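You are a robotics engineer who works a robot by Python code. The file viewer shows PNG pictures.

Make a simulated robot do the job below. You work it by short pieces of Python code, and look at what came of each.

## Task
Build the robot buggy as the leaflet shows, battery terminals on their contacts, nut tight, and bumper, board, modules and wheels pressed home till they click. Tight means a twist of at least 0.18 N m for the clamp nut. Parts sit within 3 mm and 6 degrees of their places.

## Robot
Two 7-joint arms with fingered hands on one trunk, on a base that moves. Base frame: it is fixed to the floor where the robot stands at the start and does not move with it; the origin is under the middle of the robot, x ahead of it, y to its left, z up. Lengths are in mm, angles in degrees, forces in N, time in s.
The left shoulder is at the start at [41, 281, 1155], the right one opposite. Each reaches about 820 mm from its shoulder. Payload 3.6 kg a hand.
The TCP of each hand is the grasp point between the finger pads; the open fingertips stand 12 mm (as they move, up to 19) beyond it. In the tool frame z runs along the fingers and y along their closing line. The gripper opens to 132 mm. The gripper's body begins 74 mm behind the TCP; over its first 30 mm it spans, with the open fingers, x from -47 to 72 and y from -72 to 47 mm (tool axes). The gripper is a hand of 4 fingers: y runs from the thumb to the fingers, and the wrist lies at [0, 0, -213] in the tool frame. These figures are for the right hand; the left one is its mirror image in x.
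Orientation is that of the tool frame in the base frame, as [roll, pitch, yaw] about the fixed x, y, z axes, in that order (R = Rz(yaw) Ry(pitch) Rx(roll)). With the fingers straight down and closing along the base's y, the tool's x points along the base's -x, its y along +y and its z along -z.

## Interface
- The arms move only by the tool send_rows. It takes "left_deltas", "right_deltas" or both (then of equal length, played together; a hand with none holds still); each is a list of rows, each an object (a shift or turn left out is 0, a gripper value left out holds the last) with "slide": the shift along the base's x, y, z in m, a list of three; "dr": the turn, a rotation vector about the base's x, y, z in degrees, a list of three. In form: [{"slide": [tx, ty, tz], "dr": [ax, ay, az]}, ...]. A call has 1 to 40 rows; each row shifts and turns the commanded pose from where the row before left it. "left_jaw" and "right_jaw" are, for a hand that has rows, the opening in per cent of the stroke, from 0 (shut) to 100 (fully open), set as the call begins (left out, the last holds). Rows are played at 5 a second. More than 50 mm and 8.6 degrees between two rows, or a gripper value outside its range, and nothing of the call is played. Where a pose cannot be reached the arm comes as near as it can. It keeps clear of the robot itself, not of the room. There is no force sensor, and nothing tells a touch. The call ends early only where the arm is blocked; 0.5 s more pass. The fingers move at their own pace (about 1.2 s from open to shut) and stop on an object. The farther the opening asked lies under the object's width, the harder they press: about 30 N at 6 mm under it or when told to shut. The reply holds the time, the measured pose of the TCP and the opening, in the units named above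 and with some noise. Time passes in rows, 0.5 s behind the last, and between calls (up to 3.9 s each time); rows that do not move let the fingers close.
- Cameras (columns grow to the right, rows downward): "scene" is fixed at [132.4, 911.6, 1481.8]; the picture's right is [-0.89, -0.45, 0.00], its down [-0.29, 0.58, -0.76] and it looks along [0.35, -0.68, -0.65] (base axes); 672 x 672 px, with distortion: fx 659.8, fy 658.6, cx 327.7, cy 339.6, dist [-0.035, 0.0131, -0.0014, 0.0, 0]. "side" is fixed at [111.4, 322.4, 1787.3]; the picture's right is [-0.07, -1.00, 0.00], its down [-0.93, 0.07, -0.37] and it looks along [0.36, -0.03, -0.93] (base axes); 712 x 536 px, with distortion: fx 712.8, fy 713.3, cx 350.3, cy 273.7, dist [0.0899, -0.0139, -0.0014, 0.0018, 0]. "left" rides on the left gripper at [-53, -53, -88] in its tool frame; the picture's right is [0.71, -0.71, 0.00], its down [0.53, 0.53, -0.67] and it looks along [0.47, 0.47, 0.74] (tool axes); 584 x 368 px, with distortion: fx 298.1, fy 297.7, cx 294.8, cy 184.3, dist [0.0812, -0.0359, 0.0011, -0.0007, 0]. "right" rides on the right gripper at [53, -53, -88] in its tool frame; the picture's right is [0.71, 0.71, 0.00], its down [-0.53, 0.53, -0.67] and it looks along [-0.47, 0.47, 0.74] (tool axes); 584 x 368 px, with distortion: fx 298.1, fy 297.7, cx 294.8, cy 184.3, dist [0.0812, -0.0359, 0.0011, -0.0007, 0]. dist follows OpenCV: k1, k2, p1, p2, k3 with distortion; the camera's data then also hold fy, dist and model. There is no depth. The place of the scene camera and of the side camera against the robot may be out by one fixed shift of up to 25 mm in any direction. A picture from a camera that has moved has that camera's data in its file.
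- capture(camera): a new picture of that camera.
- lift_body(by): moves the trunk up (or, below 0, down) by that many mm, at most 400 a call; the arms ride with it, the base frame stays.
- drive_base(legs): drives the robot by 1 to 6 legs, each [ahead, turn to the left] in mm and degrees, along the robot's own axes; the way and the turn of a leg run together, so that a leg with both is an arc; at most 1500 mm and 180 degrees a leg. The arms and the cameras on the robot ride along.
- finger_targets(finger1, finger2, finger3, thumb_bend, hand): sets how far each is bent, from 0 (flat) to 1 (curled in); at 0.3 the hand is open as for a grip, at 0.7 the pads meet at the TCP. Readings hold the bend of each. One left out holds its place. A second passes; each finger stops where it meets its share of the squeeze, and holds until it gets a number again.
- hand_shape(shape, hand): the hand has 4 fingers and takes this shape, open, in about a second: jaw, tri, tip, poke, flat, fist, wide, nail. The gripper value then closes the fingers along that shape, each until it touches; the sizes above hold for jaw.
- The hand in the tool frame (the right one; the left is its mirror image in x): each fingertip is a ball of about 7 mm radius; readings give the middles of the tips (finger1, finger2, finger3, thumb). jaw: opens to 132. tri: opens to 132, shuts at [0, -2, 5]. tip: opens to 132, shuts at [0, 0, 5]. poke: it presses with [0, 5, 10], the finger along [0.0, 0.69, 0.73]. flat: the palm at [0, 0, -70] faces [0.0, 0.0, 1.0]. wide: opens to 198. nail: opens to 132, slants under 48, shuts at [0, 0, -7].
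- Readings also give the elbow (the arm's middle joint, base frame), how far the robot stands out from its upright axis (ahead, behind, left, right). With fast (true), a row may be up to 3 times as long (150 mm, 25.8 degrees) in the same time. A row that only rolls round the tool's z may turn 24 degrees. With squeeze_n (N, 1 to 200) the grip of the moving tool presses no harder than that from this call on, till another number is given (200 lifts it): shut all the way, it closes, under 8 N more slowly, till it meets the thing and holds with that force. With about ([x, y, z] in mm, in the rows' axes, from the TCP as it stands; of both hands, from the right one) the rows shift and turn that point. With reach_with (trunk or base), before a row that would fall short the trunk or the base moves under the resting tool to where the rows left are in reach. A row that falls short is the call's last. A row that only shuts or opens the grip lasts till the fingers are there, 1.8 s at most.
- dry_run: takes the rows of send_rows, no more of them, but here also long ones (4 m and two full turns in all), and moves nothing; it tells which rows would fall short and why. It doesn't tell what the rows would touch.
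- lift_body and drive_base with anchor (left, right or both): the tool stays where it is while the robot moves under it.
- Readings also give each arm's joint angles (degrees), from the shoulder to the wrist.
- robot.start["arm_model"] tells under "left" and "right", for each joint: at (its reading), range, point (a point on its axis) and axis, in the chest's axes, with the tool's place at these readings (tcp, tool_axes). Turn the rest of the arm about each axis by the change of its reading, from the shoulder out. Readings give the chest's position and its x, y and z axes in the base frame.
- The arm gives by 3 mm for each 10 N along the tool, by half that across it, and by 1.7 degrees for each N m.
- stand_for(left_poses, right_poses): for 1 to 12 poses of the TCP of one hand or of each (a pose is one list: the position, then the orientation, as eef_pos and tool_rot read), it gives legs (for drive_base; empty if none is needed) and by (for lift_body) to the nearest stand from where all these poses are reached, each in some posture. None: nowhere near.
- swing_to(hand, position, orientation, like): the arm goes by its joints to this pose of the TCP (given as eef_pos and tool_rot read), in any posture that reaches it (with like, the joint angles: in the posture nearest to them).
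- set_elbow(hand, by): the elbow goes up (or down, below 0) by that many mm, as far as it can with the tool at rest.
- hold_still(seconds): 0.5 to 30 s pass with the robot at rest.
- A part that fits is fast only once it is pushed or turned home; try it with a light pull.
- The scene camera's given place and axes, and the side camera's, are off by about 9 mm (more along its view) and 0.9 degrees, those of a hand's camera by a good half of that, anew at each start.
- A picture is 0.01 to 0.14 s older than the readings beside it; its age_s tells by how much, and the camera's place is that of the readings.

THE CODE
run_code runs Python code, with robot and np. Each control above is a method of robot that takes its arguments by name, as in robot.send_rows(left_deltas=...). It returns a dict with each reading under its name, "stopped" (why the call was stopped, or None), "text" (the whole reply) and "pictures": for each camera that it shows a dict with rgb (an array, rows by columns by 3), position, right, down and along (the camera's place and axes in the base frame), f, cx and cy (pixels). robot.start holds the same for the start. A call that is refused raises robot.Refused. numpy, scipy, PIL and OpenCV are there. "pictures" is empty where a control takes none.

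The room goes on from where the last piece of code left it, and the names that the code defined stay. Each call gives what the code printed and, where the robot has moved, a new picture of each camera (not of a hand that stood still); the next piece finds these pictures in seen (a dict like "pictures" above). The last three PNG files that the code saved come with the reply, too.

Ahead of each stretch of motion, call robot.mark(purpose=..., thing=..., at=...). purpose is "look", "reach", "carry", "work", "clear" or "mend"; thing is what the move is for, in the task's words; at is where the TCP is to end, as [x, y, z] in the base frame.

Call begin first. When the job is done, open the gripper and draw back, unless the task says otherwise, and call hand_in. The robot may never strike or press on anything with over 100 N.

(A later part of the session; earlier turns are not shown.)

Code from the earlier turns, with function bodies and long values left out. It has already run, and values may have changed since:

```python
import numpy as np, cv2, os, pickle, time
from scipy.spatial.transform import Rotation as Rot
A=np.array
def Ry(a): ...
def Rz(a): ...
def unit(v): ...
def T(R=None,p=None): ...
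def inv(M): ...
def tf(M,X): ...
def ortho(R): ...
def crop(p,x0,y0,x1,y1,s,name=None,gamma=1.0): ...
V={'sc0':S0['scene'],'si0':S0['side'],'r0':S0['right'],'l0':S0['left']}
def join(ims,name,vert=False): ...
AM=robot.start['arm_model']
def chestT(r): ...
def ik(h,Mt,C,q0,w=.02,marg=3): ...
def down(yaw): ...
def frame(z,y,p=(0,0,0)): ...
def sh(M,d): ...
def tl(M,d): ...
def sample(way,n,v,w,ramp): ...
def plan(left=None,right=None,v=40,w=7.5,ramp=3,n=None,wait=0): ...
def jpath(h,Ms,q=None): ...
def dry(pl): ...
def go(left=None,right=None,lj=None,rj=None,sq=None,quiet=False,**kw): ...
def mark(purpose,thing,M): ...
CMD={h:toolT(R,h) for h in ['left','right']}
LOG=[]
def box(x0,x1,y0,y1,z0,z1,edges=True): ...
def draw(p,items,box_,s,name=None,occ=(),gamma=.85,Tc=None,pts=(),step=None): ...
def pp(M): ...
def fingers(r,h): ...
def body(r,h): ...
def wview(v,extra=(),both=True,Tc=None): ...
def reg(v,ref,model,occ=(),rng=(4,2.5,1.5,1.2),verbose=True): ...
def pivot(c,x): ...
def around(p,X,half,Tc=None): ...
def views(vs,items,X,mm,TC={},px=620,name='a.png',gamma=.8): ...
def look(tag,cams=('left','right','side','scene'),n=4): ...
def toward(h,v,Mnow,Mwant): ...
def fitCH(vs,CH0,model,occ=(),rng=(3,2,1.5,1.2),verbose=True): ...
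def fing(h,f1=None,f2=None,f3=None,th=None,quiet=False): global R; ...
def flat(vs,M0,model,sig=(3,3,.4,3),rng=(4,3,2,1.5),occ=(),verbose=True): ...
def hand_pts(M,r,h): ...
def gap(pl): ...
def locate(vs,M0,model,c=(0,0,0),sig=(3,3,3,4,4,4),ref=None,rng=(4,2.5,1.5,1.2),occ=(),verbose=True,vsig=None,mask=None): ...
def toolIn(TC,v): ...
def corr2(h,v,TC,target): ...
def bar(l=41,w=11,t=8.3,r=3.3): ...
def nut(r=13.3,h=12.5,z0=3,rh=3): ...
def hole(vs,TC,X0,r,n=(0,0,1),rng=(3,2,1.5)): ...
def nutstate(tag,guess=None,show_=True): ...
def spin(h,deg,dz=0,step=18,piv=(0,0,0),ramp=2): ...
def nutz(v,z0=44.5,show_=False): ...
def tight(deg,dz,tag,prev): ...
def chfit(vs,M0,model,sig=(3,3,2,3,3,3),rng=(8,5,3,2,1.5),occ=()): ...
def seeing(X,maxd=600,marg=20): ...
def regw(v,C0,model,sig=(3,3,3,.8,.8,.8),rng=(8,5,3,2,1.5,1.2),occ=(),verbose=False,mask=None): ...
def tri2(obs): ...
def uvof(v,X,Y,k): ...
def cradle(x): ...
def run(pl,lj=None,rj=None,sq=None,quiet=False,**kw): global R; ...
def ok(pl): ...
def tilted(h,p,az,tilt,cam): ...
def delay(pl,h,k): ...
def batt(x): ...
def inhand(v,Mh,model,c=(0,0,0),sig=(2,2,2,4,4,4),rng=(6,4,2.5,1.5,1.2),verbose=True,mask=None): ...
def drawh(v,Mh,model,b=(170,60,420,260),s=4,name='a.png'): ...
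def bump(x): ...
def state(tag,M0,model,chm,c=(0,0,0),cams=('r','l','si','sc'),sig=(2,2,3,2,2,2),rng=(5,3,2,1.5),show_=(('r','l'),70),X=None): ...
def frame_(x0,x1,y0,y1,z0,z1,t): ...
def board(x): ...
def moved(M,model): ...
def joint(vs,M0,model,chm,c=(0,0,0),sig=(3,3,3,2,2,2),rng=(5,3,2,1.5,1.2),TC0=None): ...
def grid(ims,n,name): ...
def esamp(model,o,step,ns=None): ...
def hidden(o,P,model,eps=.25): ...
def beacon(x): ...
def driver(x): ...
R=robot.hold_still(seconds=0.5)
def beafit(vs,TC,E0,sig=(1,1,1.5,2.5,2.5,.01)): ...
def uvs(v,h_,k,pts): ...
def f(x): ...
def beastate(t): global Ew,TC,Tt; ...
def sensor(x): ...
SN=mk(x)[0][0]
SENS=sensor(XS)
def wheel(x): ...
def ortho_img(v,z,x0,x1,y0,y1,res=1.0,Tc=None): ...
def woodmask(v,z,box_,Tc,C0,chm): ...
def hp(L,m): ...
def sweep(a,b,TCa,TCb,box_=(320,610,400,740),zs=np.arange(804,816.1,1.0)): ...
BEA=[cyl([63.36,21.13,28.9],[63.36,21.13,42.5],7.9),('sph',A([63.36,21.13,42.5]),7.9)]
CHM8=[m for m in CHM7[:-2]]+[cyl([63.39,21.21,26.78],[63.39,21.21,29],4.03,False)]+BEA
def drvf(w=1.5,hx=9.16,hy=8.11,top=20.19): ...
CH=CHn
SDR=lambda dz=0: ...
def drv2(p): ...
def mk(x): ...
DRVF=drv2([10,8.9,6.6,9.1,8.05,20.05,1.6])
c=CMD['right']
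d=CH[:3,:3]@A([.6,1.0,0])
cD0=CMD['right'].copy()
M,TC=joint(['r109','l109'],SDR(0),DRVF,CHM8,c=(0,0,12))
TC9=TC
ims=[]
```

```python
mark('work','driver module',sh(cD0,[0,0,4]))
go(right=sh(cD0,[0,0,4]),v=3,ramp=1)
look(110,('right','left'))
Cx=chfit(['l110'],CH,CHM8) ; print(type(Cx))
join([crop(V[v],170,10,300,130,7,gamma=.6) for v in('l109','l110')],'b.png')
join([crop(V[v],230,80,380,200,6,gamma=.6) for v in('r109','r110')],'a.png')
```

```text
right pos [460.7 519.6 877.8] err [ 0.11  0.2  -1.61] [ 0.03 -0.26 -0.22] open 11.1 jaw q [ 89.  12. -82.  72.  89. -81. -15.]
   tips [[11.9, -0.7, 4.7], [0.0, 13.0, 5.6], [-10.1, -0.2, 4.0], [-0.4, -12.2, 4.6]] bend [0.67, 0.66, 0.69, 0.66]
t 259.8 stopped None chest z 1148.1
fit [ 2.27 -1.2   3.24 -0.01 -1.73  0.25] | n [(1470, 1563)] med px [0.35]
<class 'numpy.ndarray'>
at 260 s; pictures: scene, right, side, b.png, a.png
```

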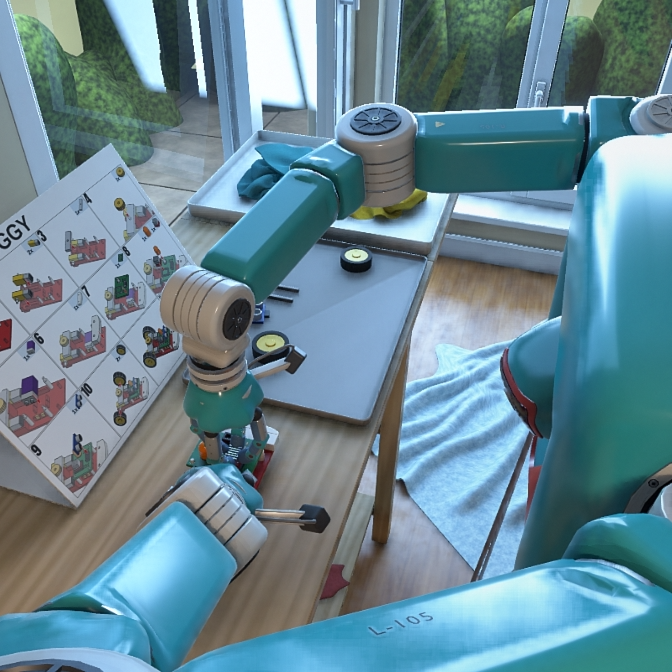

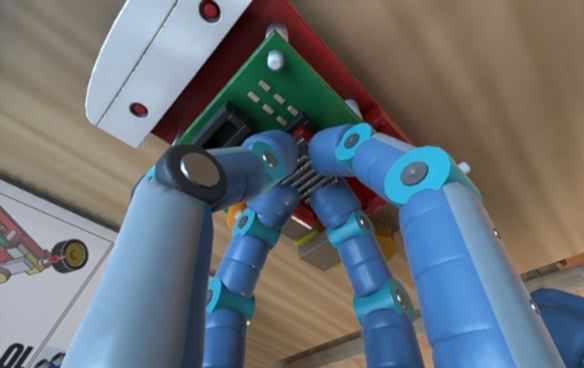

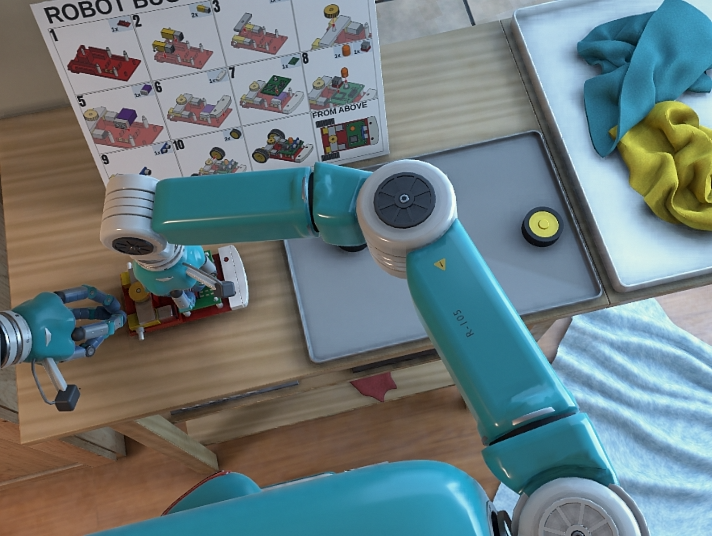

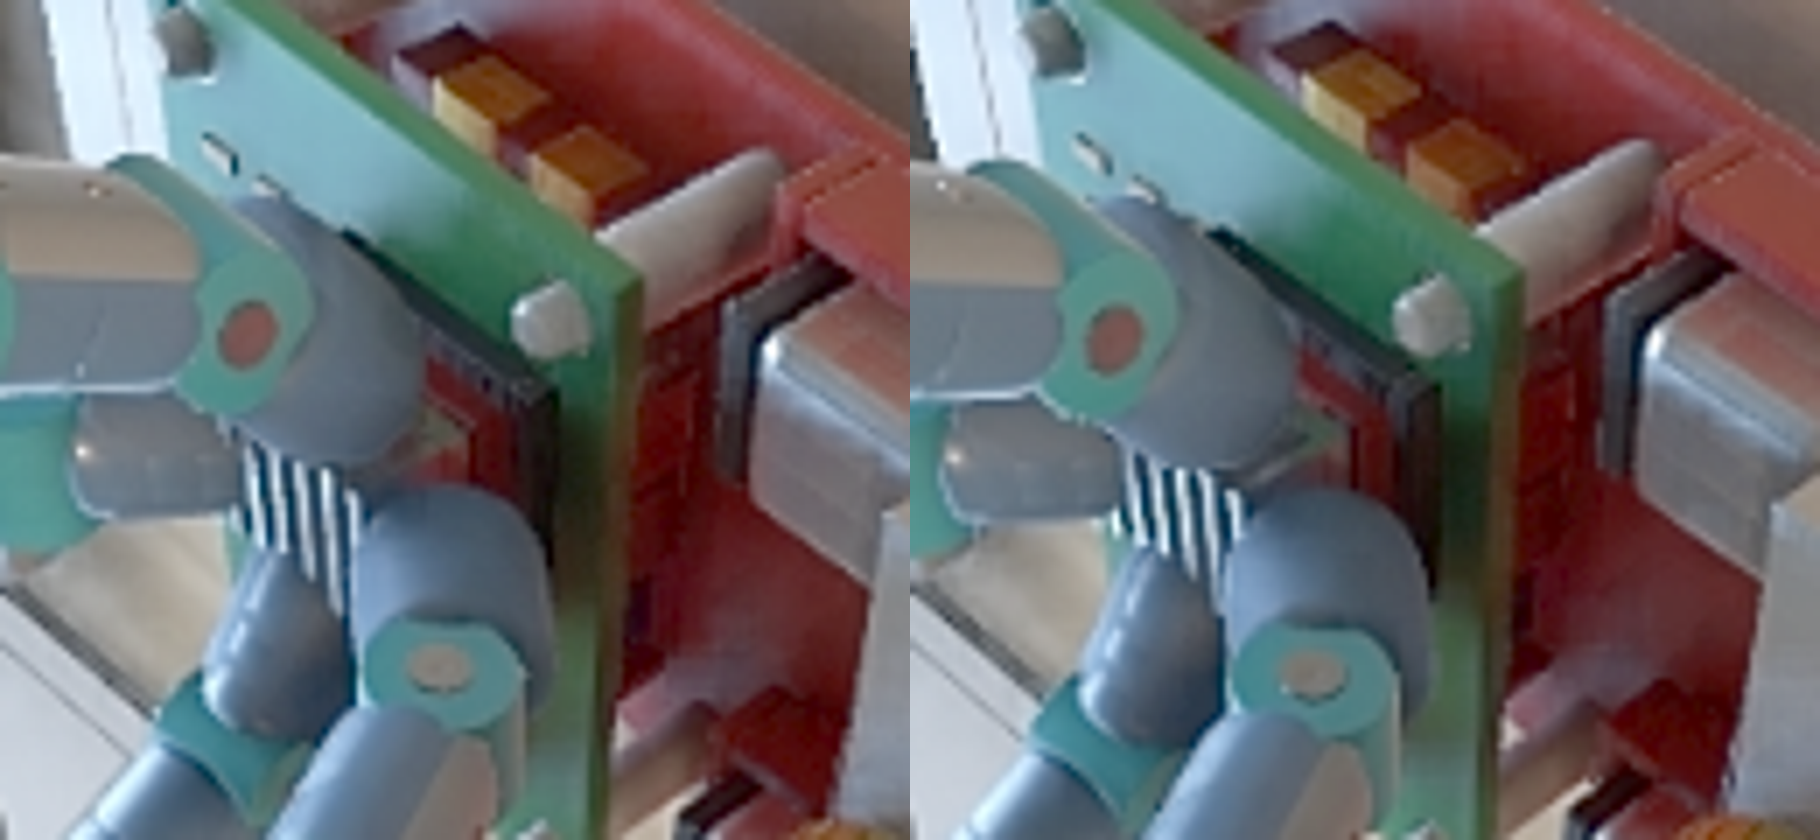

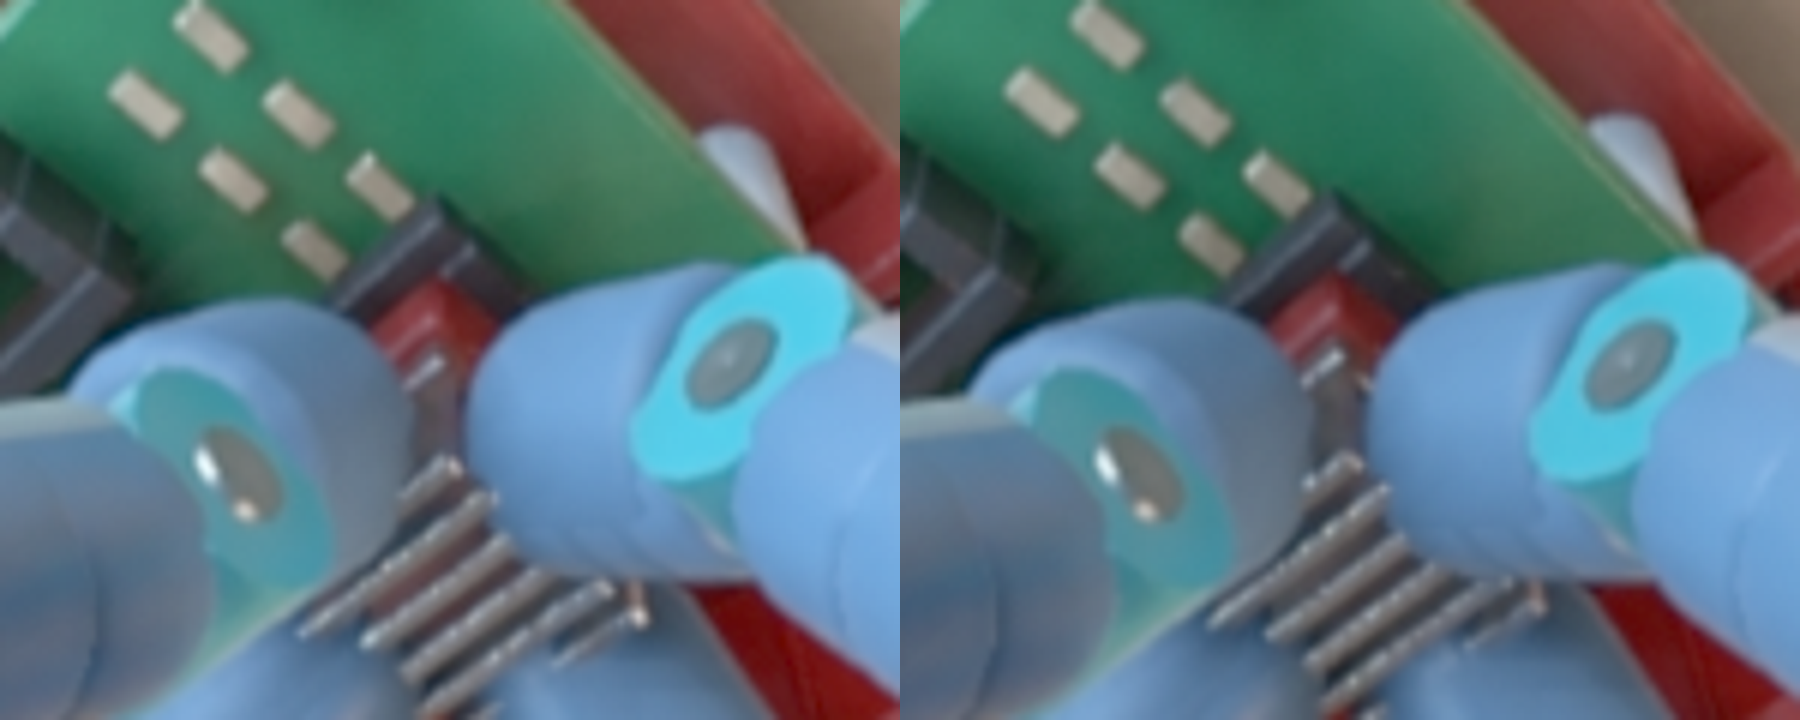

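```python
seenb=set()
recs=[l['r'] for l in LOG]+[V[v]['R'] for v in V if 'R' in V[v]]
recs.sort(key=lambda r:r['clock'])
for r in recs:
    for h in('left','right'):
        try: key=(h,r[h+'_shape'],tuple(np.round(A(r[h+'_bend'])*25).astype(int)))
        except KeyError: continue
        if key in seenb: continue
        seenb.add(key); t=A(r[h+'_fingertips'])
        print(r['clock'],h[0],r[h+'_shape'],r[h+'_opening'],r[h+'_bend'],[(round(float(np.hypot(*p[:2]))),round(float(p[2]))) for p in t])
```

```text
0.0 l jaw 131.9 [0.3, 0.3, 0.3, 0.3] [(73, 5), (73, 5), (72, 5), (73, 4)]
0.0 r jaw 132.1 [0.3, 0.3, 0.3, 0.3] [(72, 5), (72, 5), (72, 6), (73, 5)]
13.6 r fingers 71.7 [1.0, 0.3, 0.0, 0.32] [(17, -39), (72, 5), (98, -11), (73, 5)]
18.8 r tip 48.8 [0.07, 0.55, 0.09, 0.55] [(93, -7), (30, 4), (91, -6), (31, 5)]
21.8 r tip 29.4 [0.07, 0.61, 0.06, 0.61] [(95, -8), (22, 6), (96, -7), (22, 5)]
23.1 r tip 16.0 [0.15, 0.65, 0.15, 0.65] [(87, -2), (16, 4), (87, -2), (14, 5)]
24.3 r tip 16.0 [0.19, 0.65, 0.27, 0.65] [(83, 1), (16, 4), (76, 4), (14, 5)]
30.3 l tip 43.9 [0.05, 0.57, 0.05, 0.57] [(95, -9), (29, 5), (96, -9), (29, 5)]
30.3 r tip 16.0 [0.24, 0.65, 0.28, 0.65] [(79, 3), (16, 4), (75, 4), (14, 5)]
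33.7 l tip 14.4 [0.13, 0.65, 0.16, 0.67] [(88, -2), (15, 5), (85, -1), (10, 5)]
35.2 l tip 14.4 [0.27, 0.65, 0.19, 0.67] [(76, 3), (15, 5), (82, 1), (10, 5)]
42.2 l tip 15.0 [0.27, 0.66, 0.18, 0.67] [(76, 3), (14, 4), (83, 1), (12, 4)]
42.2 r tip 41.6 [0.06, 0.58, 0.05, 0.57] [(96, -9), (27, 5), (97, -10), (28, 5)]
47.1 l tip 30.4 [0.05, 0.61, 0.05, 0.61] [(96, -9), (22, 5), (96, -8), (21, 5)]
49.0 l tip 30.4 [0.06, 0.61, 0.05, 0.61] [(95, -8), (22, 5), (96, -8), (21, 5)]
49.0 r tip 38.1 [0.06, 0.59, 0.06, 0.58] [(94, -8), (26, 5), (95, -8), (25, 5)]
50.3 r fingers 85.8 [0.0, 0.56, 0.0, 0.7] [(100, -13), (28, 10), (101, -14), (3, 5)]
53.5 r tip 41.1 [0.05, 0.57, 0.06, 0.58] [(96, -10), (28, 5), (95, -8), (25, 5)]
57.4 r tip 19.8 [0.25, 0.66, 0.25, 0.64] [(77, 3), (15, 4), (78, 2), (14, 3)]
63.0 l tip 43.8 [0.06, 0.57, 0.05, 0.57] [(95, -8), (29, 4), (96, -8), (28, 6)]
63.0 r tip 19.6 [0.27, 0.65, 0.27, 0.64] [(76, 4), (16, 5), (75, 4), (14, 3)]
66.3 l tip 14.7 [0.13, 0.66, 0.13, 0.66] [(89, -3), (13, 6), (89, -3), (12, 4)]
67.3 l fingers 80.2 [0.07, 0.66, 0.0, 0.66] [(93, -7), (13, 6), (98, -10), (12, 4)]
68.8 r tip 40.5 [0.11, 0.58, 0.12, 0.58] [(91, -4), (26, 5), (90, -4), (27, 5)]
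79.1 r tip 94.1 [0.08, 0.41, 0.06, 0.42] [(93, -7), (54, 5), (96, -10), (54, 5)]
81.5 r tip 75.6 [0.14, 0.47, 0.12, 0.46] [(88, -3), (44, 5), (90, -5), (44, 6)]
82.8 r tip 82.6 [0.26, 0.47, 0.27, 0.46] [(77, 3), (44, 5), (75, 4), (44, 6)]
89.0 l jaw 4.3 [0.69, 0.68, 0.69, 0.69] [(9, 5), (10, 5), (8, 6), (8, 4)]
89.0 r tip 85.2 [0.26, 0.47, 0.27, 0.43] [(76, 5), (44, 5), (75, 4), (44, 6)]
99.8 r jaw 35.1 [0.6, 0.6, 0.6, 0.59] [(23, 5), (23, 5), (24, 6), (24, 6)]
102.5 r jaw 22.0 [0.65, 0.64, 0.64, 0.64] [(16, 5), (17, 5), (18, 5), (16, 5)]
141.1 r jaw 24.2 [0.62, 0.63, 0.61, 0.63] [(21, 5), (20, 6), (22, 5), (18, 5)]
164.9 l jaw 4.8 [0.69, 0.7, 0.69, 0.69] [(9, 5), (8, 4), (9, 6), (8, 4)]
168.9 r jaw 49.3 [0.55, 0.55, 0.55, 0.55] [(31, 5), (33, 5), (32, 5), (31, 6)]
169.8 r tip 131.5 [0.1, 0.31, 0.12, 0.31] [(91, -6), (71, 6), (90, -4), (72, 6)]
175.2 r tip 34.9 [0.06, 0.6, 0.05, 0.59] [(94, -8), (24, 5), (96, -10), (24, 6)]
176.5 r tip 22.8 [0.13, 0.64, 0.12, 0.63] [(89, -2), (15, 5), (90, -5), (18, 6)]
188.4 r tip 40.2 [0.05, 0.58, 0.05, 0.58] [(96, -8), (28, 5), (97, -9), (26, 5)]
193.6 r tip 26.3 [0.28, 0.63, 0.19, 0.63] [(75, 4), (19, 5), (82, 1), (16, 4)]
197.4 l jaw 4.9 [0.69, 0.68, 0.7, 0.69] [(9, 5), (8, 6), (8, 4), (7, 5)]
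206.9 r tip 17.8 [0.07, 0.68, 0.07, 0.64] [(96, -8), (12, 4), (95, -8), (14, 4)]
207.7 r tip 23.0 [0.06, 0.63, 0.07, 0.63] [(97, -9), (17, 5), (95, -8), (19, 5)]
208.5 r tip 3.6 [0.06, 0.66, 0.05, 0.69] [(97, -9), (12, 7), (96, -9), (11, 6)]
210.6 r tip 6.3 [0.28, 0.71, 0.26, 0.68] [(76, 4), (6, 3), (76, 4), (6, 3)]
220.1 r tip 18.9 [0.05, 0.64, 0.06, 0.64] [(96, -8), (16, 5), (96, -10), (16, 5)]
221.6 r tip 0.0 [0.14, 0.71, 0.12, 0.72] [(90, -4), (4, 5), (90, -4), (2, 2)]
222.9 l jaw 3.2 [0.69, 0.68, 0.69, 0.71] [(9, 5), (8, 6), (9, 5), (6, 5)]
222.9 r tip 0.0 [0.27, 0.72, 0.28, 0.71] [(77, 4), (4, 4), (75, 4), (3, 3)]
227.3 r jaw 124.3 [0.3, 0.35, 0.3, 0.33] [(73, 5), (64, 8), (73, 5), (69, 7)]
229.1 r jaw 38.0 [0.59, 0.6, 0.6, 0.56] [(24, 6), (23, 6), (25, 6), (30, 6)]
229.9 l jaw 6.0 [0.71, 0.71, 0.71, 0.68] [(6, 3), (6, 5), (6, 3), (6, 4)]
229.9 r jaw 22.7 [0.67, 0.68, 0.67, 0.63] [(13, 3), (13, 3), (14, 4), (17, 4)]
251.0 r jaw 11.1 [0.67, 0.66, 0.68, 0.66] [(12, 5), (13, 5), (10, 4), (12, 5)]
at 260 s; pictures: none, as the robot has not moved
```

```python
print(AM['left']['range']); print(AM['right']['range'])
for m in fingers(R,'right'): print(m)
import dis
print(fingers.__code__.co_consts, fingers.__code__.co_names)
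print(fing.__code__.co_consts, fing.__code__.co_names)
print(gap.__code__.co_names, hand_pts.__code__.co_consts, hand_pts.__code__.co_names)
for l in LOG[:40]:
    print(l['r']['clock'],pp(l['cmd']['left']).round(0),A(l['r']['left_joint angles']).round(0),'|',pp(l['cmd']['right']).round(0),A(l['r']['right_joint angles']).round(0))
```

```text
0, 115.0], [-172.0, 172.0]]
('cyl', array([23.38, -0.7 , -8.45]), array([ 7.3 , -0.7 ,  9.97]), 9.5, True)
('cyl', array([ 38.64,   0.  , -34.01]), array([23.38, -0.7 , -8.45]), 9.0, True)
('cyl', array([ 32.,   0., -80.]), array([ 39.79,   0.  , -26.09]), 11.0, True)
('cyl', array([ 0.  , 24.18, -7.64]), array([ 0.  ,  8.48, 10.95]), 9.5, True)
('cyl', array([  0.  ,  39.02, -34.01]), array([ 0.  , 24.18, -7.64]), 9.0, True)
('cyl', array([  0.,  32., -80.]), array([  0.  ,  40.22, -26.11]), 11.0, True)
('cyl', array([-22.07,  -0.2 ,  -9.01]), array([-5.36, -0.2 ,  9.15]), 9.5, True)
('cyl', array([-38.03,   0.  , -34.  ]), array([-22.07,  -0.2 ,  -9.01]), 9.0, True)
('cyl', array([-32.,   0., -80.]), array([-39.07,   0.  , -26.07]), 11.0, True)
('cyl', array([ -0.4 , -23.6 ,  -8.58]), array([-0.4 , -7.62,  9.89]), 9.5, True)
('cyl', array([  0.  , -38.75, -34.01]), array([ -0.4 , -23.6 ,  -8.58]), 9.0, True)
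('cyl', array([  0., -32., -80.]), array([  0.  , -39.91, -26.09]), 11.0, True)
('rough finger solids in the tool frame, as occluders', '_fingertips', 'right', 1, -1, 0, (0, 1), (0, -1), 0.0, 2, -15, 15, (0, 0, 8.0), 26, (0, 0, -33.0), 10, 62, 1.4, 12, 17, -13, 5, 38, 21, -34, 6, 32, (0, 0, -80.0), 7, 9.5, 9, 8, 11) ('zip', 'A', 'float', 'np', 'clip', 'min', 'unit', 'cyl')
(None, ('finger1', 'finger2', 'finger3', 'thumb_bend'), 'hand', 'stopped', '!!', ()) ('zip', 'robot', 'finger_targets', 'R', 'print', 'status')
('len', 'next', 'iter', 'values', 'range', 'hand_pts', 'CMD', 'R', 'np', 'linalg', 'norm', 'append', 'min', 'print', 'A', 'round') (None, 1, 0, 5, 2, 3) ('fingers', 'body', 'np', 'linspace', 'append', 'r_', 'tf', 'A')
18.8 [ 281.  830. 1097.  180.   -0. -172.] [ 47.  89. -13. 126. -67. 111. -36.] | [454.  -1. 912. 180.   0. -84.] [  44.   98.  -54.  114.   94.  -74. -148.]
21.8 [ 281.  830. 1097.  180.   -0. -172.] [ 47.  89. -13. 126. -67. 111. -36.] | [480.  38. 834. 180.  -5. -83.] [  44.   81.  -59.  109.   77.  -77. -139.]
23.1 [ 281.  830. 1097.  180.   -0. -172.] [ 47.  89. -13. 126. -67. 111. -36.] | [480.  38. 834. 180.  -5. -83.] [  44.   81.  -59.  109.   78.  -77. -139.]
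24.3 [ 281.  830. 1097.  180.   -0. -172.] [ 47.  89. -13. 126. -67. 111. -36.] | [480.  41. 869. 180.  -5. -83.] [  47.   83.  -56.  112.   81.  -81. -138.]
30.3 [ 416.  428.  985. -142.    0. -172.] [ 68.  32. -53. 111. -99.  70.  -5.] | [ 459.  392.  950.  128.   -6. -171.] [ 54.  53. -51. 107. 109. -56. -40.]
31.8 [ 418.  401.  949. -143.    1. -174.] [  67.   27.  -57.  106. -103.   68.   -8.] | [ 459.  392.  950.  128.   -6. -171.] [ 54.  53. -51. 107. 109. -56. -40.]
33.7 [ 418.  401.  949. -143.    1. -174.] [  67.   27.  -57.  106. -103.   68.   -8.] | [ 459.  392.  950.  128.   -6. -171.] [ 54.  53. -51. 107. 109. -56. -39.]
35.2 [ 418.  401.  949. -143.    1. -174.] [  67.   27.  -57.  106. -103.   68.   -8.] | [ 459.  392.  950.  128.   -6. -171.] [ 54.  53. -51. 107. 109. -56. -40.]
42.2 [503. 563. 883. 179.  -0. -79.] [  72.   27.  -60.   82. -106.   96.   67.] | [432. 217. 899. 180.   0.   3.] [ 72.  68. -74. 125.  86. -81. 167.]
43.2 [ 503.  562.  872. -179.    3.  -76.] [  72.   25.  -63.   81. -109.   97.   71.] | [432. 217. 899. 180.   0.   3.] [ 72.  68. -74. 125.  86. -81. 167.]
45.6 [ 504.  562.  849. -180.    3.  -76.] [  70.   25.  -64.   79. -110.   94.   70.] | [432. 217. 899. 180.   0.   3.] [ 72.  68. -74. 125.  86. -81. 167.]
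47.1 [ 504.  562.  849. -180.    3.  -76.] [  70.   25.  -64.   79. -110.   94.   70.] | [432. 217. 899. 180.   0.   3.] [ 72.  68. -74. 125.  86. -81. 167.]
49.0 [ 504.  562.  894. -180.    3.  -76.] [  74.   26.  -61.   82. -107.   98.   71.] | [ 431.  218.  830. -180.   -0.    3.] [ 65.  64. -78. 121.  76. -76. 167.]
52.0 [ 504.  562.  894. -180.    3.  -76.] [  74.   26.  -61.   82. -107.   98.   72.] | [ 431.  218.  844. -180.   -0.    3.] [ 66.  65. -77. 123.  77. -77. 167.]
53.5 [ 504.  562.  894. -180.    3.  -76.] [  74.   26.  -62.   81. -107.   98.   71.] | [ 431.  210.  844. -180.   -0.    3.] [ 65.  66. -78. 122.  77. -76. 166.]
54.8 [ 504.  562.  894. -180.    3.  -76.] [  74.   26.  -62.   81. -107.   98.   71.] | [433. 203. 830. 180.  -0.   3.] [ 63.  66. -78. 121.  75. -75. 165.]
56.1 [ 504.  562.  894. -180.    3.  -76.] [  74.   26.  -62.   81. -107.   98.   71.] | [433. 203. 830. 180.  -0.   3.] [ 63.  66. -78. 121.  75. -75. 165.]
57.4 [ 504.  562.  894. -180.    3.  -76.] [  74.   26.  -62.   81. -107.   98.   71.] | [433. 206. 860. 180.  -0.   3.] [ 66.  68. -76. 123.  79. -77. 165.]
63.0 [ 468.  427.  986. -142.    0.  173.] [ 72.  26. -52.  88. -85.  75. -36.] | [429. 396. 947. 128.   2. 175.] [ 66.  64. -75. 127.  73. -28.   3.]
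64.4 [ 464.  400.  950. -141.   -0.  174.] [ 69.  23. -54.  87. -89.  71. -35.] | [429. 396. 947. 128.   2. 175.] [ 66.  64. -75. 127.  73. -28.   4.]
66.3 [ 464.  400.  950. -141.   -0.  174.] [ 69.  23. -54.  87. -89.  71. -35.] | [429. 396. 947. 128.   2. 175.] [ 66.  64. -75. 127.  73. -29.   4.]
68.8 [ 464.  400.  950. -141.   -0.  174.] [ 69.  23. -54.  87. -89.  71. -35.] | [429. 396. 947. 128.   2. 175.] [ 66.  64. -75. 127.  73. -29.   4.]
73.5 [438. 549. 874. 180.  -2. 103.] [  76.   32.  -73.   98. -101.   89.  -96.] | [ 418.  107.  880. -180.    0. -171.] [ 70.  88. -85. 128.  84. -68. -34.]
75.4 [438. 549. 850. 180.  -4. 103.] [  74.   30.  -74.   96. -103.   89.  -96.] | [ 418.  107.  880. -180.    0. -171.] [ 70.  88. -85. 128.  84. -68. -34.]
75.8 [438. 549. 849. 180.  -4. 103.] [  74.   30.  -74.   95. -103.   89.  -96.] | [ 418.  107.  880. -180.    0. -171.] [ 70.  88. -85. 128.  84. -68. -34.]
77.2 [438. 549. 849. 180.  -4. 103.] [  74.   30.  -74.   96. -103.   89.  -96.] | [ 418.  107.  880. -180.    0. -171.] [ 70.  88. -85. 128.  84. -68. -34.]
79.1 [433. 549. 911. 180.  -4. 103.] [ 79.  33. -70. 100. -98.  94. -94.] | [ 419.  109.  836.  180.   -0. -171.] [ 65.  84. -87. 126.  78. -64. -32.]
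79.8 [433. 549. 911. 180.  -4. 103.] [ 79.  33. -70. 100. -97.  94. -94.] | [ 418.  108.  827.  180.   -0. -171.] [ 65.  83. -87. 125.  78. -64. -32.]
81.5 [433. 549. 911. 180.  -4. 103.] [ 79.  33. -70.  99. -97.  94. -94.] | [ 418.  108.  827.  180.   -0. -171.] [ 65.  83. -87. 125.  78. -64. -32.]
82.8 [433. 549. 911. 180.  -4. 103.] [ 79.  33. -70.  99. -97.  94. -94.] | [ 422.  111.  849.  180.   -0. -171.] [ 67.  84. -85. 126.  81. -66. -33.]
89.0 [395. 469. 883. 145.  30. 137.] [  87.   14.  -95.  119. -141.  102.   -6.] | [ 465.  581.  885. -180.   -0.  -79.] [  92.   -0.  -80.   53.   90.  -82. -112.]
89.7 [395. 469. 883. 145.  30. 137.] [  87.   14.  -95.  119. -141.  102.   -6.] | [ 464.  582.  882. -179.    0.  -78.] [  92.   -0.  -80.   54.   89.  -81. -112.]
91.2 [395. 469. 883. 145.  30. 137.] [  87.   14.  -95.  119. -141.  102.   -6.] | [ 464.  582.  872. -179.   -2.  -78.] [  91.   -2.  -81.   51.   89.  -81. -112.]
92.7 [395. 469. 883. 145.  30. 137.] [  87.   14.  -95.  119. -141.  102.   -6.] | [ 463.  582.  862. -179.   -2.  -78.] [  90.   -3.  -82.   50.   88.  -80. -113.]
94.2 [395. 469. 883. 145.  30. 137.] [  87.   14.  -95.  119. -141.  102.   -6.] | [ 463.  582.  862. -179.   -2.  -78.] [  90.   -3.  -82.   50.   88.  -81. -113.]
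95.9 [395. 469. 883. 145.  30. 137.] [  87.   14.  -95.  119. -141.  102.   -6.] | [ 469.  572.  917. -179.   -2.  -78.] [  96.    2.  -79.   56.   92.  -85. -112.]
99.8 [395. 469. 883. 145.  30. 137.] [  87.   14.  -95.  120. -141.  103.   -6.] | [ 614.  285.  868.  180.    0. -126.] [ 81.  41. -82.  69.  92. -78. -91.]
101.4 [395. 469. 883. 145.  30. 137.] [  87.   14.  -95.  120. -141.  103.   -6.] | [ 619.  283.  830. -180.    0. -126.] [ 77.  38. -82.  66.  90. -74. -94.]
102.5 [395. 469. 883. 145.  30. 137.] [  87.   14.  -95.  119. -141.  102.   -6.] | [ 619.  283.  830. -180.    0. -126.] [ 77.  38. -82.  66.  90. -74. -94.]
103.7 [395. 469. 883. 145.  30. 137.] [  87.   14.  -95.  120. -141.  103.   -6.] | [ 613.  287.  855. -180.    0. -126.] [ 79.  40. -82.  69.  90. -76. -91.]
at 260 s; pictures: none, as the robot has not moved
```

```python
def fake(h,r1,r2,r3,rt):
    sx=1 if h=='right' else -1
    def rz(r):
        if isinstance(r,tuple): return r
        return (r,float(np.interp(r,[0,73,83,87,95,100],[5,5,1,-2,-8,-13])))
    (a,az),(b,bz),(c,cz_),(d,dz)=[rz(x) for x in (r1,r2,r3,rt)]
    f={k:v for k,v in R.items() if k!='pictures'}; f[h+'_fingertips']=[[sx*a,0,az],[0,b,bz],[-sx*c,0,cz_],[0,-d,dz]]; return f
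def hpts(M,r,h,fing_only=False):
    out=[]; lab=[]
    arm,hand=body(r,h); F=fingers(r,h)
    for i,m in enumerate(F+([] if fing_only else hand)):
        L=np.linalg.norm(m[2]-m[1]); rad=m[3]; a,b=m[1],m[2]; u_=unit(b-a)
        if i<12:
            if i%3==0: b=b-7*u_; rad=8.2
            for t in np.linspace(0,1,6): out.append(np.r_[tf(M,a+t*(b-a)),rad]); lab.append(['f1','f2','f3','th'][i//3]+str(i%3))
        elif i==12:
            for t in np.arange(0,360,30):
                for z in(-84,-110): out.append(np.r_[tf(M,[38*np.cos(np.radians(t)),38*np.sin(np.radians(t)),z]),10]); lab.append('palm')
        elif i==13:
            for z in(-140,-180,-213,-240): out.append(np.r_[tf(M,[0,0,z]),45]); lab.append('wrist')
        else:
            for t in np.linspace(0,1,4): out.append(np.r_[tf(M,a+t*(b-a)),rad]); lab.append('cam')
    return A(out),np.array(lab)
def hgap(ML,rL,MR,rR,n=4):
    a,la=hpts(ML,rL,'left'); b,lb=hpts(MR,rR,'right')
    D=np.linalg.norm(a[:,None,:3]-b[None,:,:3],axis=2)-a[:,None,3]-b[None,:,3]; res={}
    for i,j in zip(*np.unravel_index(np.argsort(D,axis=None)[:400],D.shape)):
        k=(la[i][:2],lb[j][:2])
        if k not in res: res[k]=round(float(D[i,j]),1)
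    return [('L'+str(k[0])+'-R'+str(k[1]),v) for k,v in res.items()][:n]
def mgap(M,r,h,Mo,model,n=3):
    a,la=hpts(M,r,h); P=tf(inv(Mo),a[:,:3]); res=[]
    for k,m in enumerate(model):
        if m[0]=='box': d=np.linalg.norm(np.maximum(np.maximum(m[1]-P,P-m[2]),0),axis=1)
        elif m[0]=='cyl':
            ax=m[2]-m[1]; L=np.linalg.norm(ax)
            if L<.01: continue
            ax=ax/L; t=(P-m[1])@ax; rr=np.linalg.norm(P-m[1]-np.outer(t,ax),axis=1); d=np.hypot(np.maximum(rr-m[3],0),np.maximum(np.maximum(-t,t-L),0))
        elif m[0]=='sph': d=np.linalg.norm(P-m[1],axis=1)-m[2]
        else: continue
        d=d-a[:,3]; i=d.argmin(); res.append((round(float(d[i]),1),str(la[i]),P[i].round(0).tolist()))
    return sorted(res)[:n]
def lowest(M,r,h):
    a,la=hpts(M,r,h); i=(a[:,2]-a[:,3]).argmin(); return round(float(a[i,2]-a[i,3]),1),str(la[i])
CHM9=CHM8+moved(T(Rz(180),[63.36,-14.9,26.78]),DRVF)
# grasps in the sensor frame
th=np.radians(40); ax_=A([0,np.sin(th),np.cos(th)])
GRs=frame([-1,0,0],-ax_,[15.2,13,0]); print('R pick',pp(SN@GRs), 'cam in sensor',tf(GRs,[53,-53,-88]))
GLs=frame([0,0,-1],[1,0,0],[0,0,13.3])
for lo in(3.5,13):
  for ri in(95,75):
    for li in(95,75):
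        print(lo,ri,li,hgap(GLs,fake('left',li,lo+2,li,lo+2),GRs,fake('right',ri,11,ri,11)))
print('R open',hgap(GLs,fake('left',75,5,75,5),GRs,fake('right',95,19,95,19)))
print('L open at LW',mgap(CMD['left'],fake('left',95,73,95,73),'left',CH,CHM9),lowest(CMD['left'],fake('left',95,73,95,73),'left'))
print(jpath('right',[SN@GRs]).round(0))
```

```text
R pick [ 619.06  207.65  830.32 -180.      0.   -102.63] cam in sensor [103.2   87.67   6.53]
3.5 95 95 [('Lf2-Rf2', 2.0), ('Lf2-Rth', 4.0), ('Lf1-Rf3', 4.4), ('Lth-Rf2', 7.3)]
3.5 95 75 [('Lf2-Rf2', 2.0), ('Lf2-Rth', 4.0), ('Lf1-Rf3', 4.5), ('Lth-Rf2', 7.3)]
3.5 75 95 [('Lf2-Rf2', 2.0), ('Lf2-Rth', 4.0), ('Lf1-Rf3', 6.9), ('Lth-Rf2', 7.3)]
3.5 75 75 [('Lf1-Rf3', 0.2), ('Lf2-Rf2', 2.0), ('Lf2-Rth', 4.0), ('Lth-Rf2', 7.3)]
13 95 95 [('Lf2-Rf2', 2.0), ('Lf2-Rth', 4.2), ('Lf1-Rf3', 4.4), ('Lth-Rf2', 14.4)]
13 95 75 [('Lf2-Rf2', 2.0), ('Lf2-Rth', 4.2), ('Lf1-Rf3', 4.5), ('Lth-Rf2', 14.4)]
13 75 95 [('Lf2-Rf2', 2.0), ('Lf2-Rth', 4.2), ('Lf1-Rf3', 6.9), ('Lf2-Rf3', 14.1)]
13 75 75 [('Lf1-Rf3', 0.2), ('Lf2-Rf2', 2.0), ('Lf2-Rth', 4.2), ('Lf2-Rf3', 14.1)]
R open [('Lf1-Rf3', 4.5), ('Lf2-Rf2', 7.1), ('Lf2-Rth', 8.8), ('Lth-Rf2', 11.1)]
L open at LW [(60.0, 'th0', [-48.0, -101.0, 44.0]), (60.1, 'th0', [-48.0, -101.0, 44.0]), (62.4, 'th0', [-48.0, -101.0, 44.0])] (861.6, 'th0')
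[[  74.   48.  -82.   71.   90.  -73. -122.    0.]]
at 260 s; pictures: none, as the robot has not moved
```

```python
GRs=pivot([10.2,13,0],np.r_[0,0,0,-6*ax_])@frame([-1,0,0],ax_,[15.2,13,0])
print('wrist in sensor',tf(GRs,[0,0,-213]),'cam',tf(GRs,[53,-53,-88]))
if tf(GRs,[0,0,-213])[2]>0:
    GRs=pivot([10.2,13,0],np.r_[0,0,0,6*ax_])@frame([-1,0,0],ax_,[15.2,13,0]); print('wrist in sensor',tf(GRs,[0,0,-213]))
for ri in(95,75):
    for li in(95,75): print(hgap(GLs,fake('left',li,5,li,5),GRs,fake('right',ri,11,ri,11)))
PS=SN@GRs; print(pp(PS)); print([lowest(PS,fake('right',ri,11,ri,11),'right') for ri in(95,87,75)])
def hsens(P,az,al): return T(Rz(az-180)@Ry(-al),P)   # Z leans toward azimuth az, X toward az-180
HS=hsens([462,450,925],98,42); print(HS[:3,:3])
SSN=lambda dz=0:CH@T(None,[93.54,0,26.78+18.56+dz])
def chain(h,ways,q=None):
    S=sample(ways,30,40,7.5,1); J=jpath(h,S,q); return J
JR=chain('right',[CMD['right'],sh(PS,[0,0,40]),PS,sh(PS,[0,0,50]),HS@GRs]); print(JR[::4].round(0),JR[-1].round(0))
JL=chain('left',[CMD['left'],tl(HS@GLs,[0,0,-45]),HS@GLs,SSN(20)@GLs,SSN()@GLs]); print(JL[::3].round(0),JL[-1].round(0))
print(AM['left']['range'])
```

```text
wrist in sensor [227.01  -4.46  14.65] cam [ 97.15 -68.89  -0.47]
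wrist in sensor [227.01  30.46 -14.65]
[('Lf2-Rth', 2.1), ('Lf2-Rf2', 4.0), ('Lth-Rth', 7.0), ('Lth-Rf2', 8.8)]
[('Lf2-Rth', 2.1), ('Lf2-Rf2', 4.0), ('Lth-Rth', 7.0), ('Lth-Rf2', 8.8)]
[('Lf2-Rth', 2.1), ('Lf2-Rf2', 4.0), ('Lth-Rth', 7.0), ('Lth-Rf2', 8.8)]
[('Lf2-Rth', 2.1), ('Lf2-Rf2', 4.0), ('Lf1-Rf1', 5.8), ('Lth-Rth', 7.0)]
[618.94 207.14 830.3  180.    -6.    77.37]
[(817.1, 'f20'), (815.0, 'f30'), (810.1, 'f30')]
[[ 0.1   0.99 -0.09]
 [-0.74  0.14  0.66]
 [ 0.67  0.    0.74]]
[[ 89.  12. -82.  72.  89. -81. -15.   0.]
 [ 85.  25. -82.  80.  89. -79.   6.   0.]
 [ 81.  38. -81.  84.  90. -77.  26.   0.]
 [ 78.  48. -79.  83.  92. -75.  43.   0.]
 [ 74.  54. -79.  76.  94. -72.  57.   0.]
 [ 74.  57. -75.  86.  95. -68.  52.   0.]
 [ 68.  58. -69.  98.  98. -56.  34.   0.]
 [ 62.  51. -62. 100. 105. -51.   9.   0.]] [ 60.  46. -59.  98. 109. -52.  -4.   0.]
[[  99.   67. -118.  128. -140.   16.  -91.    0.]
 [ 105.   62. -123.  125. -140.   10.  -96.    0.]
 [ 111.   56. -127.  122. -141.    2. -100.    0.]
 [ 116.   50. -130.  117. -144.   -5. -102.    0.]
 [ 119.   44. -132.  112. -148.  -12. -103.    0.]
 [ 122.   39. -133.  106. -152.  -19. -105.    0.]
 [ 118.   32. -130.  101. -152.  -17. -105.    0.]
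 [ 127.   21. -140.   97. -152.  -22.  -96.    0.]
 [ 132.   11. -146.   92. -157.  -28.  -83.    0.]
 [ 134.    8. -146.   92. -163.  -27.  -74.   31.]
 [ 133.    5. -146.   94. -163.  -23.  -72.   57.]] [ 133.    5. -146.   94. -163.  -23.  -72.   57.]
[[-66.0, 170.0], [-23.0, 147.0], [-147.0, 147.0], [2.0, 144.0], [-164.0, 164.0], [-115.0, 115.0], [-172.0, 172.0]]
at 260 s; pictures: none, as the robot has not moved
```

```python
pl=plan(left=[tl(HS@GLs,[0,0,-45]),HS@GLs,SSN(25)@GLs,SSN()@GLs],v=40,w=7.5); print(len(pl['left']))
print(dry(pl)[:600])
for P in([462,450,925],[462,480,935]):
  for az in(98,115):
    H=hsens(P,az,42); print(P,az,pp(H@GLs).round(0),tf(H@GLs,[0,0,-213]).round(0),ik('left',H@GLs,chestT(R),A([72,26,-55,88,-89,71,-35.]))[0].round(0), ik('right',H@GRs,chestT(R),A([66,64,-75,110,90,-40,0.]))[0].round(0))
print(ik('left',SSN()@GLs,chestT(R),A([72,26,-55,88,-89,71,-35.])))
print(tf(CMD['left'],[0,0,-213]))
```

```text
19
left hand would fall short: row 7, 8, 9, 10, 11, 12, 13, 14, 15, 16 (row 7: the arm would meet the other arm; short by 6.0 mm and 2.0 degrees; the last pose is in reach with the trunk moved by -250.0 mm; with reach_with the robot looks for a place from which the rows are in reach)
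left fingertips at the last pose, as now bent (base frame): [[473.0, 493.0, 880.0], [483.0, 486.0, 881.0], [491.0, 496.0, 881.0], [480.0, 503.0, 881.0]]
[462, 450, 925] 98 [461. 459. 935. 138.   0.   8.] [ 441.  600. 1093.] [ 115.   34. -127.  101. -161.  -15.  -99.] [ 64.  48. -65.  98. 113. -47.  -6.]
[462, 450, 925] 115 [458. 458. 935. 138.  -0.  25.] [ 398.  587. 1093.] [ 114.   36. -122.  111. -145.    5. -102.] [ 66.  39. -61.  83. 122. -66. -26.]
[462, 480, 935] 98 [461. 489. 945. 138.   0.   8.] [ 441.  630. 1103.] [ 117.   38. -129.  103. -161.  -18. -101.] [ 67.  44. -66.  96. 112. -47.  -2.]
[462, 480, 935] 115 [458. 488. 945. 138.  -0.  25.] [ 398.  617. 1103.] [ 116.   41. -126.  113. -150.    2. -100.] [ 68.  35. -61.  80. 121. -66. -24.]
(array([ 103.01,   24.87, -103.37,   96.47,  -90.09,   59.06, -169.  ]), np.float64(54.01812299354476))
[ 331.45  722.51 1071.78]
at 260 s; pictures: scene, side
```

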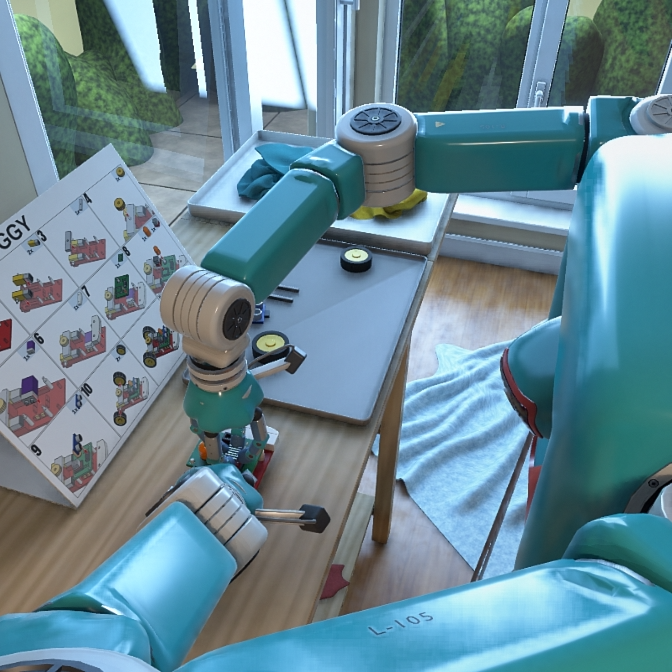

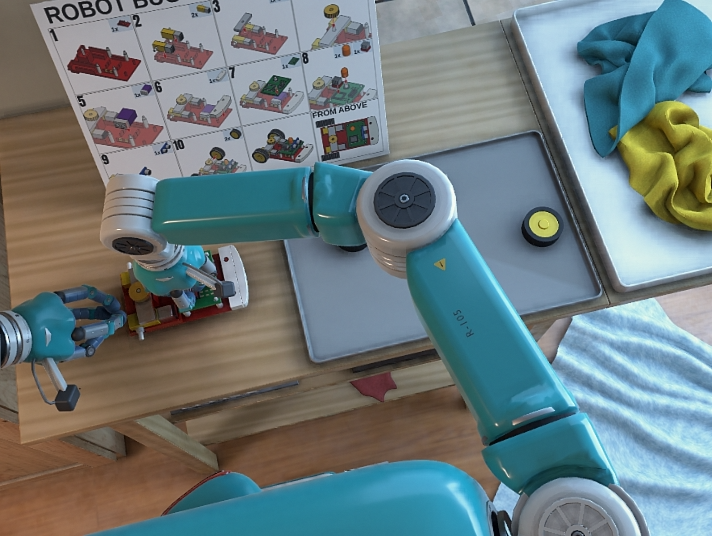

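```python
GLs=frame([0,0,-1],[-1,0,0],[0,0,13.3])
for ri in(95,75):
    for li in(95,75): print(hgap(GLs,fake('left',li,5,li,5),GRs,fake('right',ri,11,ri,11),6))
for P in([462,450,925],):
  for az in(98,110):
    H=hsens(P,az,42); print(P,az,pp(H@GLs).round(0),tf(H@GLs,[0,0,-213]).round(0),ik('left',H@GLs,chestT(R),A([72,26,-55,88,-89,71,-35.]))[0].round(0), ik('right',H@GRs,chestT(R),A([66,64,-75,110,90,-40,0.]))[0].round(0))
print(ik('left',SSN()@GLs,chestT(R),A([72,26,-55,88,-89,71,-35.])))
HS=hsens([462,450,925],100,42)
JL=chain('left',[CMD['left'],tl(HS@GLs,[0,0,-45]),HS@GLs,SSN(20)@GLs,SSN()@GLs]); print(JL[::3].round(0),JL[-1].round(0))
```

```text
[('Lth-Rth', 2.1), ('Lth-Rf2', 4.0), ('Lf2-Rth', 7.0), ('Lf2-Rf2', 8.8), ('Lf3-Rf1', 14.4), ('Lth-Rf1', 22.0)]
[('Lth-Rth', 2.1), ('Lth-Rf2', 4.0), ('Lf2-Rth', 7.0), ('Lf2-Rf2', 8.8), ('Lf3-Rf1', 14.0), ('Lth-Rf1', 22.0)]
[('Lth-Rth', 2.1), ('Lth-Rf2', 4.0), ('Lf2-Rth', 7.0), ('Lf2-Rf2', 8.8), ('Lf3-Rf1', 11.4), ('Lth-Rf1', 15.0)]
[('Lth-Rth', 2.1), ('Lth-Rf2', 4.0), ('Lf3-Rf1', 5.8), ('Lf2-Rth', 7.0), ('Lf2-Rf2', 8.8), ('Lth-Rf1', 15.0)]
[462, 450, 925] 98 [ 461.  459.  935. -138.    0. -172.] [ 441.  600. 1093.] [ 61.  34. -54. 101. -96.  63. -22.] [ 64.  48. -65.  98. 113. -47.  -6.]
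[462, 450, 925] 110 [ 459.  458.  935. -138.    0. -160.] [ 410.  592. 1093.] [  57.   33.  -52.  108. -110.   64.   -3.] [ 65.  42. -62.  88. 120. -61. -21.]
(array([  79.85,   21.05,  -71.64,   81.04, -100.03,   88.56,  -13.58]), np.float64(0.0043142468843733175))
[[  99.   67. -118.  128. -140.   16.  -91.    0.]
 [ 102.   63. -118.  127. -127.   17.  -83.    0.]
 [ 106.   59. -118.  124. -111.   16.  -76.    0.]
 [ 107.   56. -117.  120.  -91.   17.  -73.    0.]
 [ 106.   54. -112.  117.  -77.   20.  -68.    0.]
 [ 104.   52. -109.  113.  -66.   22.  -60.    0.]
 [ 104.   50. -107.  110.  -57.   23.  -49.    0.]
 [ 104.   48. -107.  107.  -49.   22.  -39.    0.]
 [ 109.   36. -114.   99.  -50.   24.  -32.    0.]
 [ 116.   26. -119.   90.  -49.   39.  -27.    0.]
 [ 115.   16. -123.   81.  -49.   49.  -25.    0.]] [ 115.   16. -123.   81.  -49.   49.  -25.    0.]
at 260 s; pictures: none, as the robot has not moved
```

```python
Mt=toolIn(TC9,'r109')
for r_ in(11,16,18,21): print(r_,[mgap(sh(Mt,[0,0,dz]),fake('right',r_,r_,r_,r_),'right',CH,BEA,1) for dz in(0,3)])
r0=sh(cD0,[0,0,0]); PS0=sh(PS,[-3,0,42])
keep=CMD['right']; CMD['right']=r0
plr=plan(right=[sh(r0,[0,0,45]),T(Rot.from_matrix(down(-55)).as_matrix(),[545,345,925]),PS0]); CMD['right']=keep
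pl={'right':[r0]+plr['right']}; print(len(pl['right'])); ok(pl); gap({'right':pl['right'],'left':[CMD['left']]*len(pl['right'])})
print([round(pp(m)[5]) for m in pl['right']])
LEAF=T(np.stack([unit([614-681,636-222,0]),unit([144,23,262]),np.cross(unit([614-681,636-222,0]),unit([144,23,262]))],1),[681,222,812]); LEAF[:3,:3]=ortho(LEAF[:3,:3]); LEAFM=[box(0,420,0,300,-1,1)]
print(mgap(PS0,fake('right',95,73,95,73),'right',LEAF,LEAFM),mgap(PS,fake('right',95,22,95,22),'right',LEAF,LEAFM))
```

```text
11 [[(1.5, 'f31', [64.0, 8.0, 56.0])], [(3.7, 'f31', [64.0, 8.0, 59.0])]]
16 [[(-0.5, 'f31', [64.0, 12.0, 56.0])], [(1.3, 'f30', [64.0, 8.0, 54.0])]]
18 [[(-1.8, 'f30', [64.0, 10.0, 51.0])], [(-0.0, 'f30', [64.0, 8.0, 51.0])]]
21 [[(-3.8, 'f30', [64.0, 10.0, 48.0])], [(-2.2, 'f30', [64.0, 10.0, 51.0])]]
21
DRY: ['every row is in reach']
hand gap [ 32.  32.  32.  34.  49.  73.  98. 119. 141. 162. 181. 201. 217. 229. 242. 257. 275. 294. 313. 325. 331.]
lowest L [894. 894. 894. 894. 894. 894. 894. 894. 894. 894. 894. 894. 894. 894. 894. 894. 894. 894. 894. 894. 894.]
lowest R [855. 855. 864. 886. 900. 901. 901. 902. 902. 903. 903. 904. 904. 898. 890. 882. 874. 866. 858. 854. 852.]
[-170, -170, -170, -170, -174, 179, 171, 164, 156, 149, 141, 134, 127, 119, 112, 105, 97, 90, 83, 79, 77]
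[(31.4, 'f20', [-31.0, 49.0, -26.0])] [(33.6, 'f10', [82.0, 18.0, -43.0])]
at 260 s; pictures: scene, side
```

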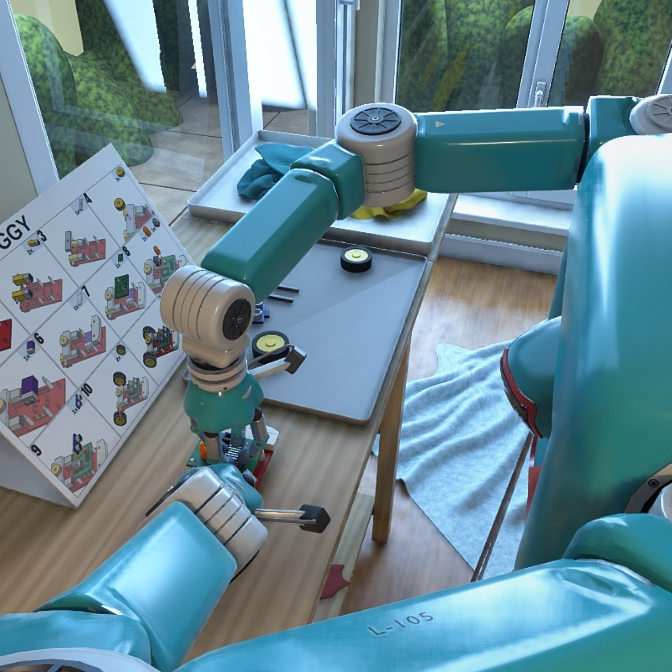

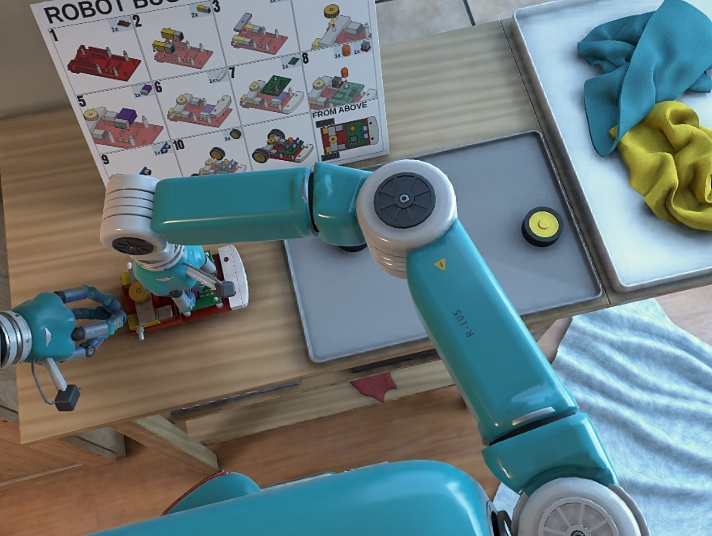

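```python
mark('clear','driver module',r0)
go(right=r0,n=2,quiet=True)
mark('reach','sensor module',PS0)
run({'right':[r0]*3+plr['right']},rj=21.5)
R=robot.hand_shape(shape='tip',hand='right')
look(111)
SN2,TC=locate(['r111'],SN,SENS,sig=(.4,3,3,4,.3,.3))
print(pp(inv(SN)@SN2))
views(['r111'],[(SN2,SENS)],SN2[:3,3],45,TC,px=800)
```

```text
right pos [618.1 207.7 870.8] err [ 2.16  0.56 -1.5 ] [0.07 0.29 0.06] open 23.3 jaw q [ 74.  54. -78.  76.  94. -73.  57.]
   tips [[16.8, -0.5, 5.4], [-0.4, 17.9, 4.7], [-17.6, 0.3, 4.9], [0.8, -18.1, 5.2]] bend [0.64, 0.63, 0.64, 0.63]
t 266.2 stopped None chest z 1153.3
fit [ 0.77 -0.85  0.04 -0.05 -0.63  0.49 -0.    0.    0.11] | n [(486, 521)] med px [0.36]
[ 0.77 -0.85  0.04 -0.05 -0.62  0.49]
at 267 s; pictures: scene, right, side, a.png
```

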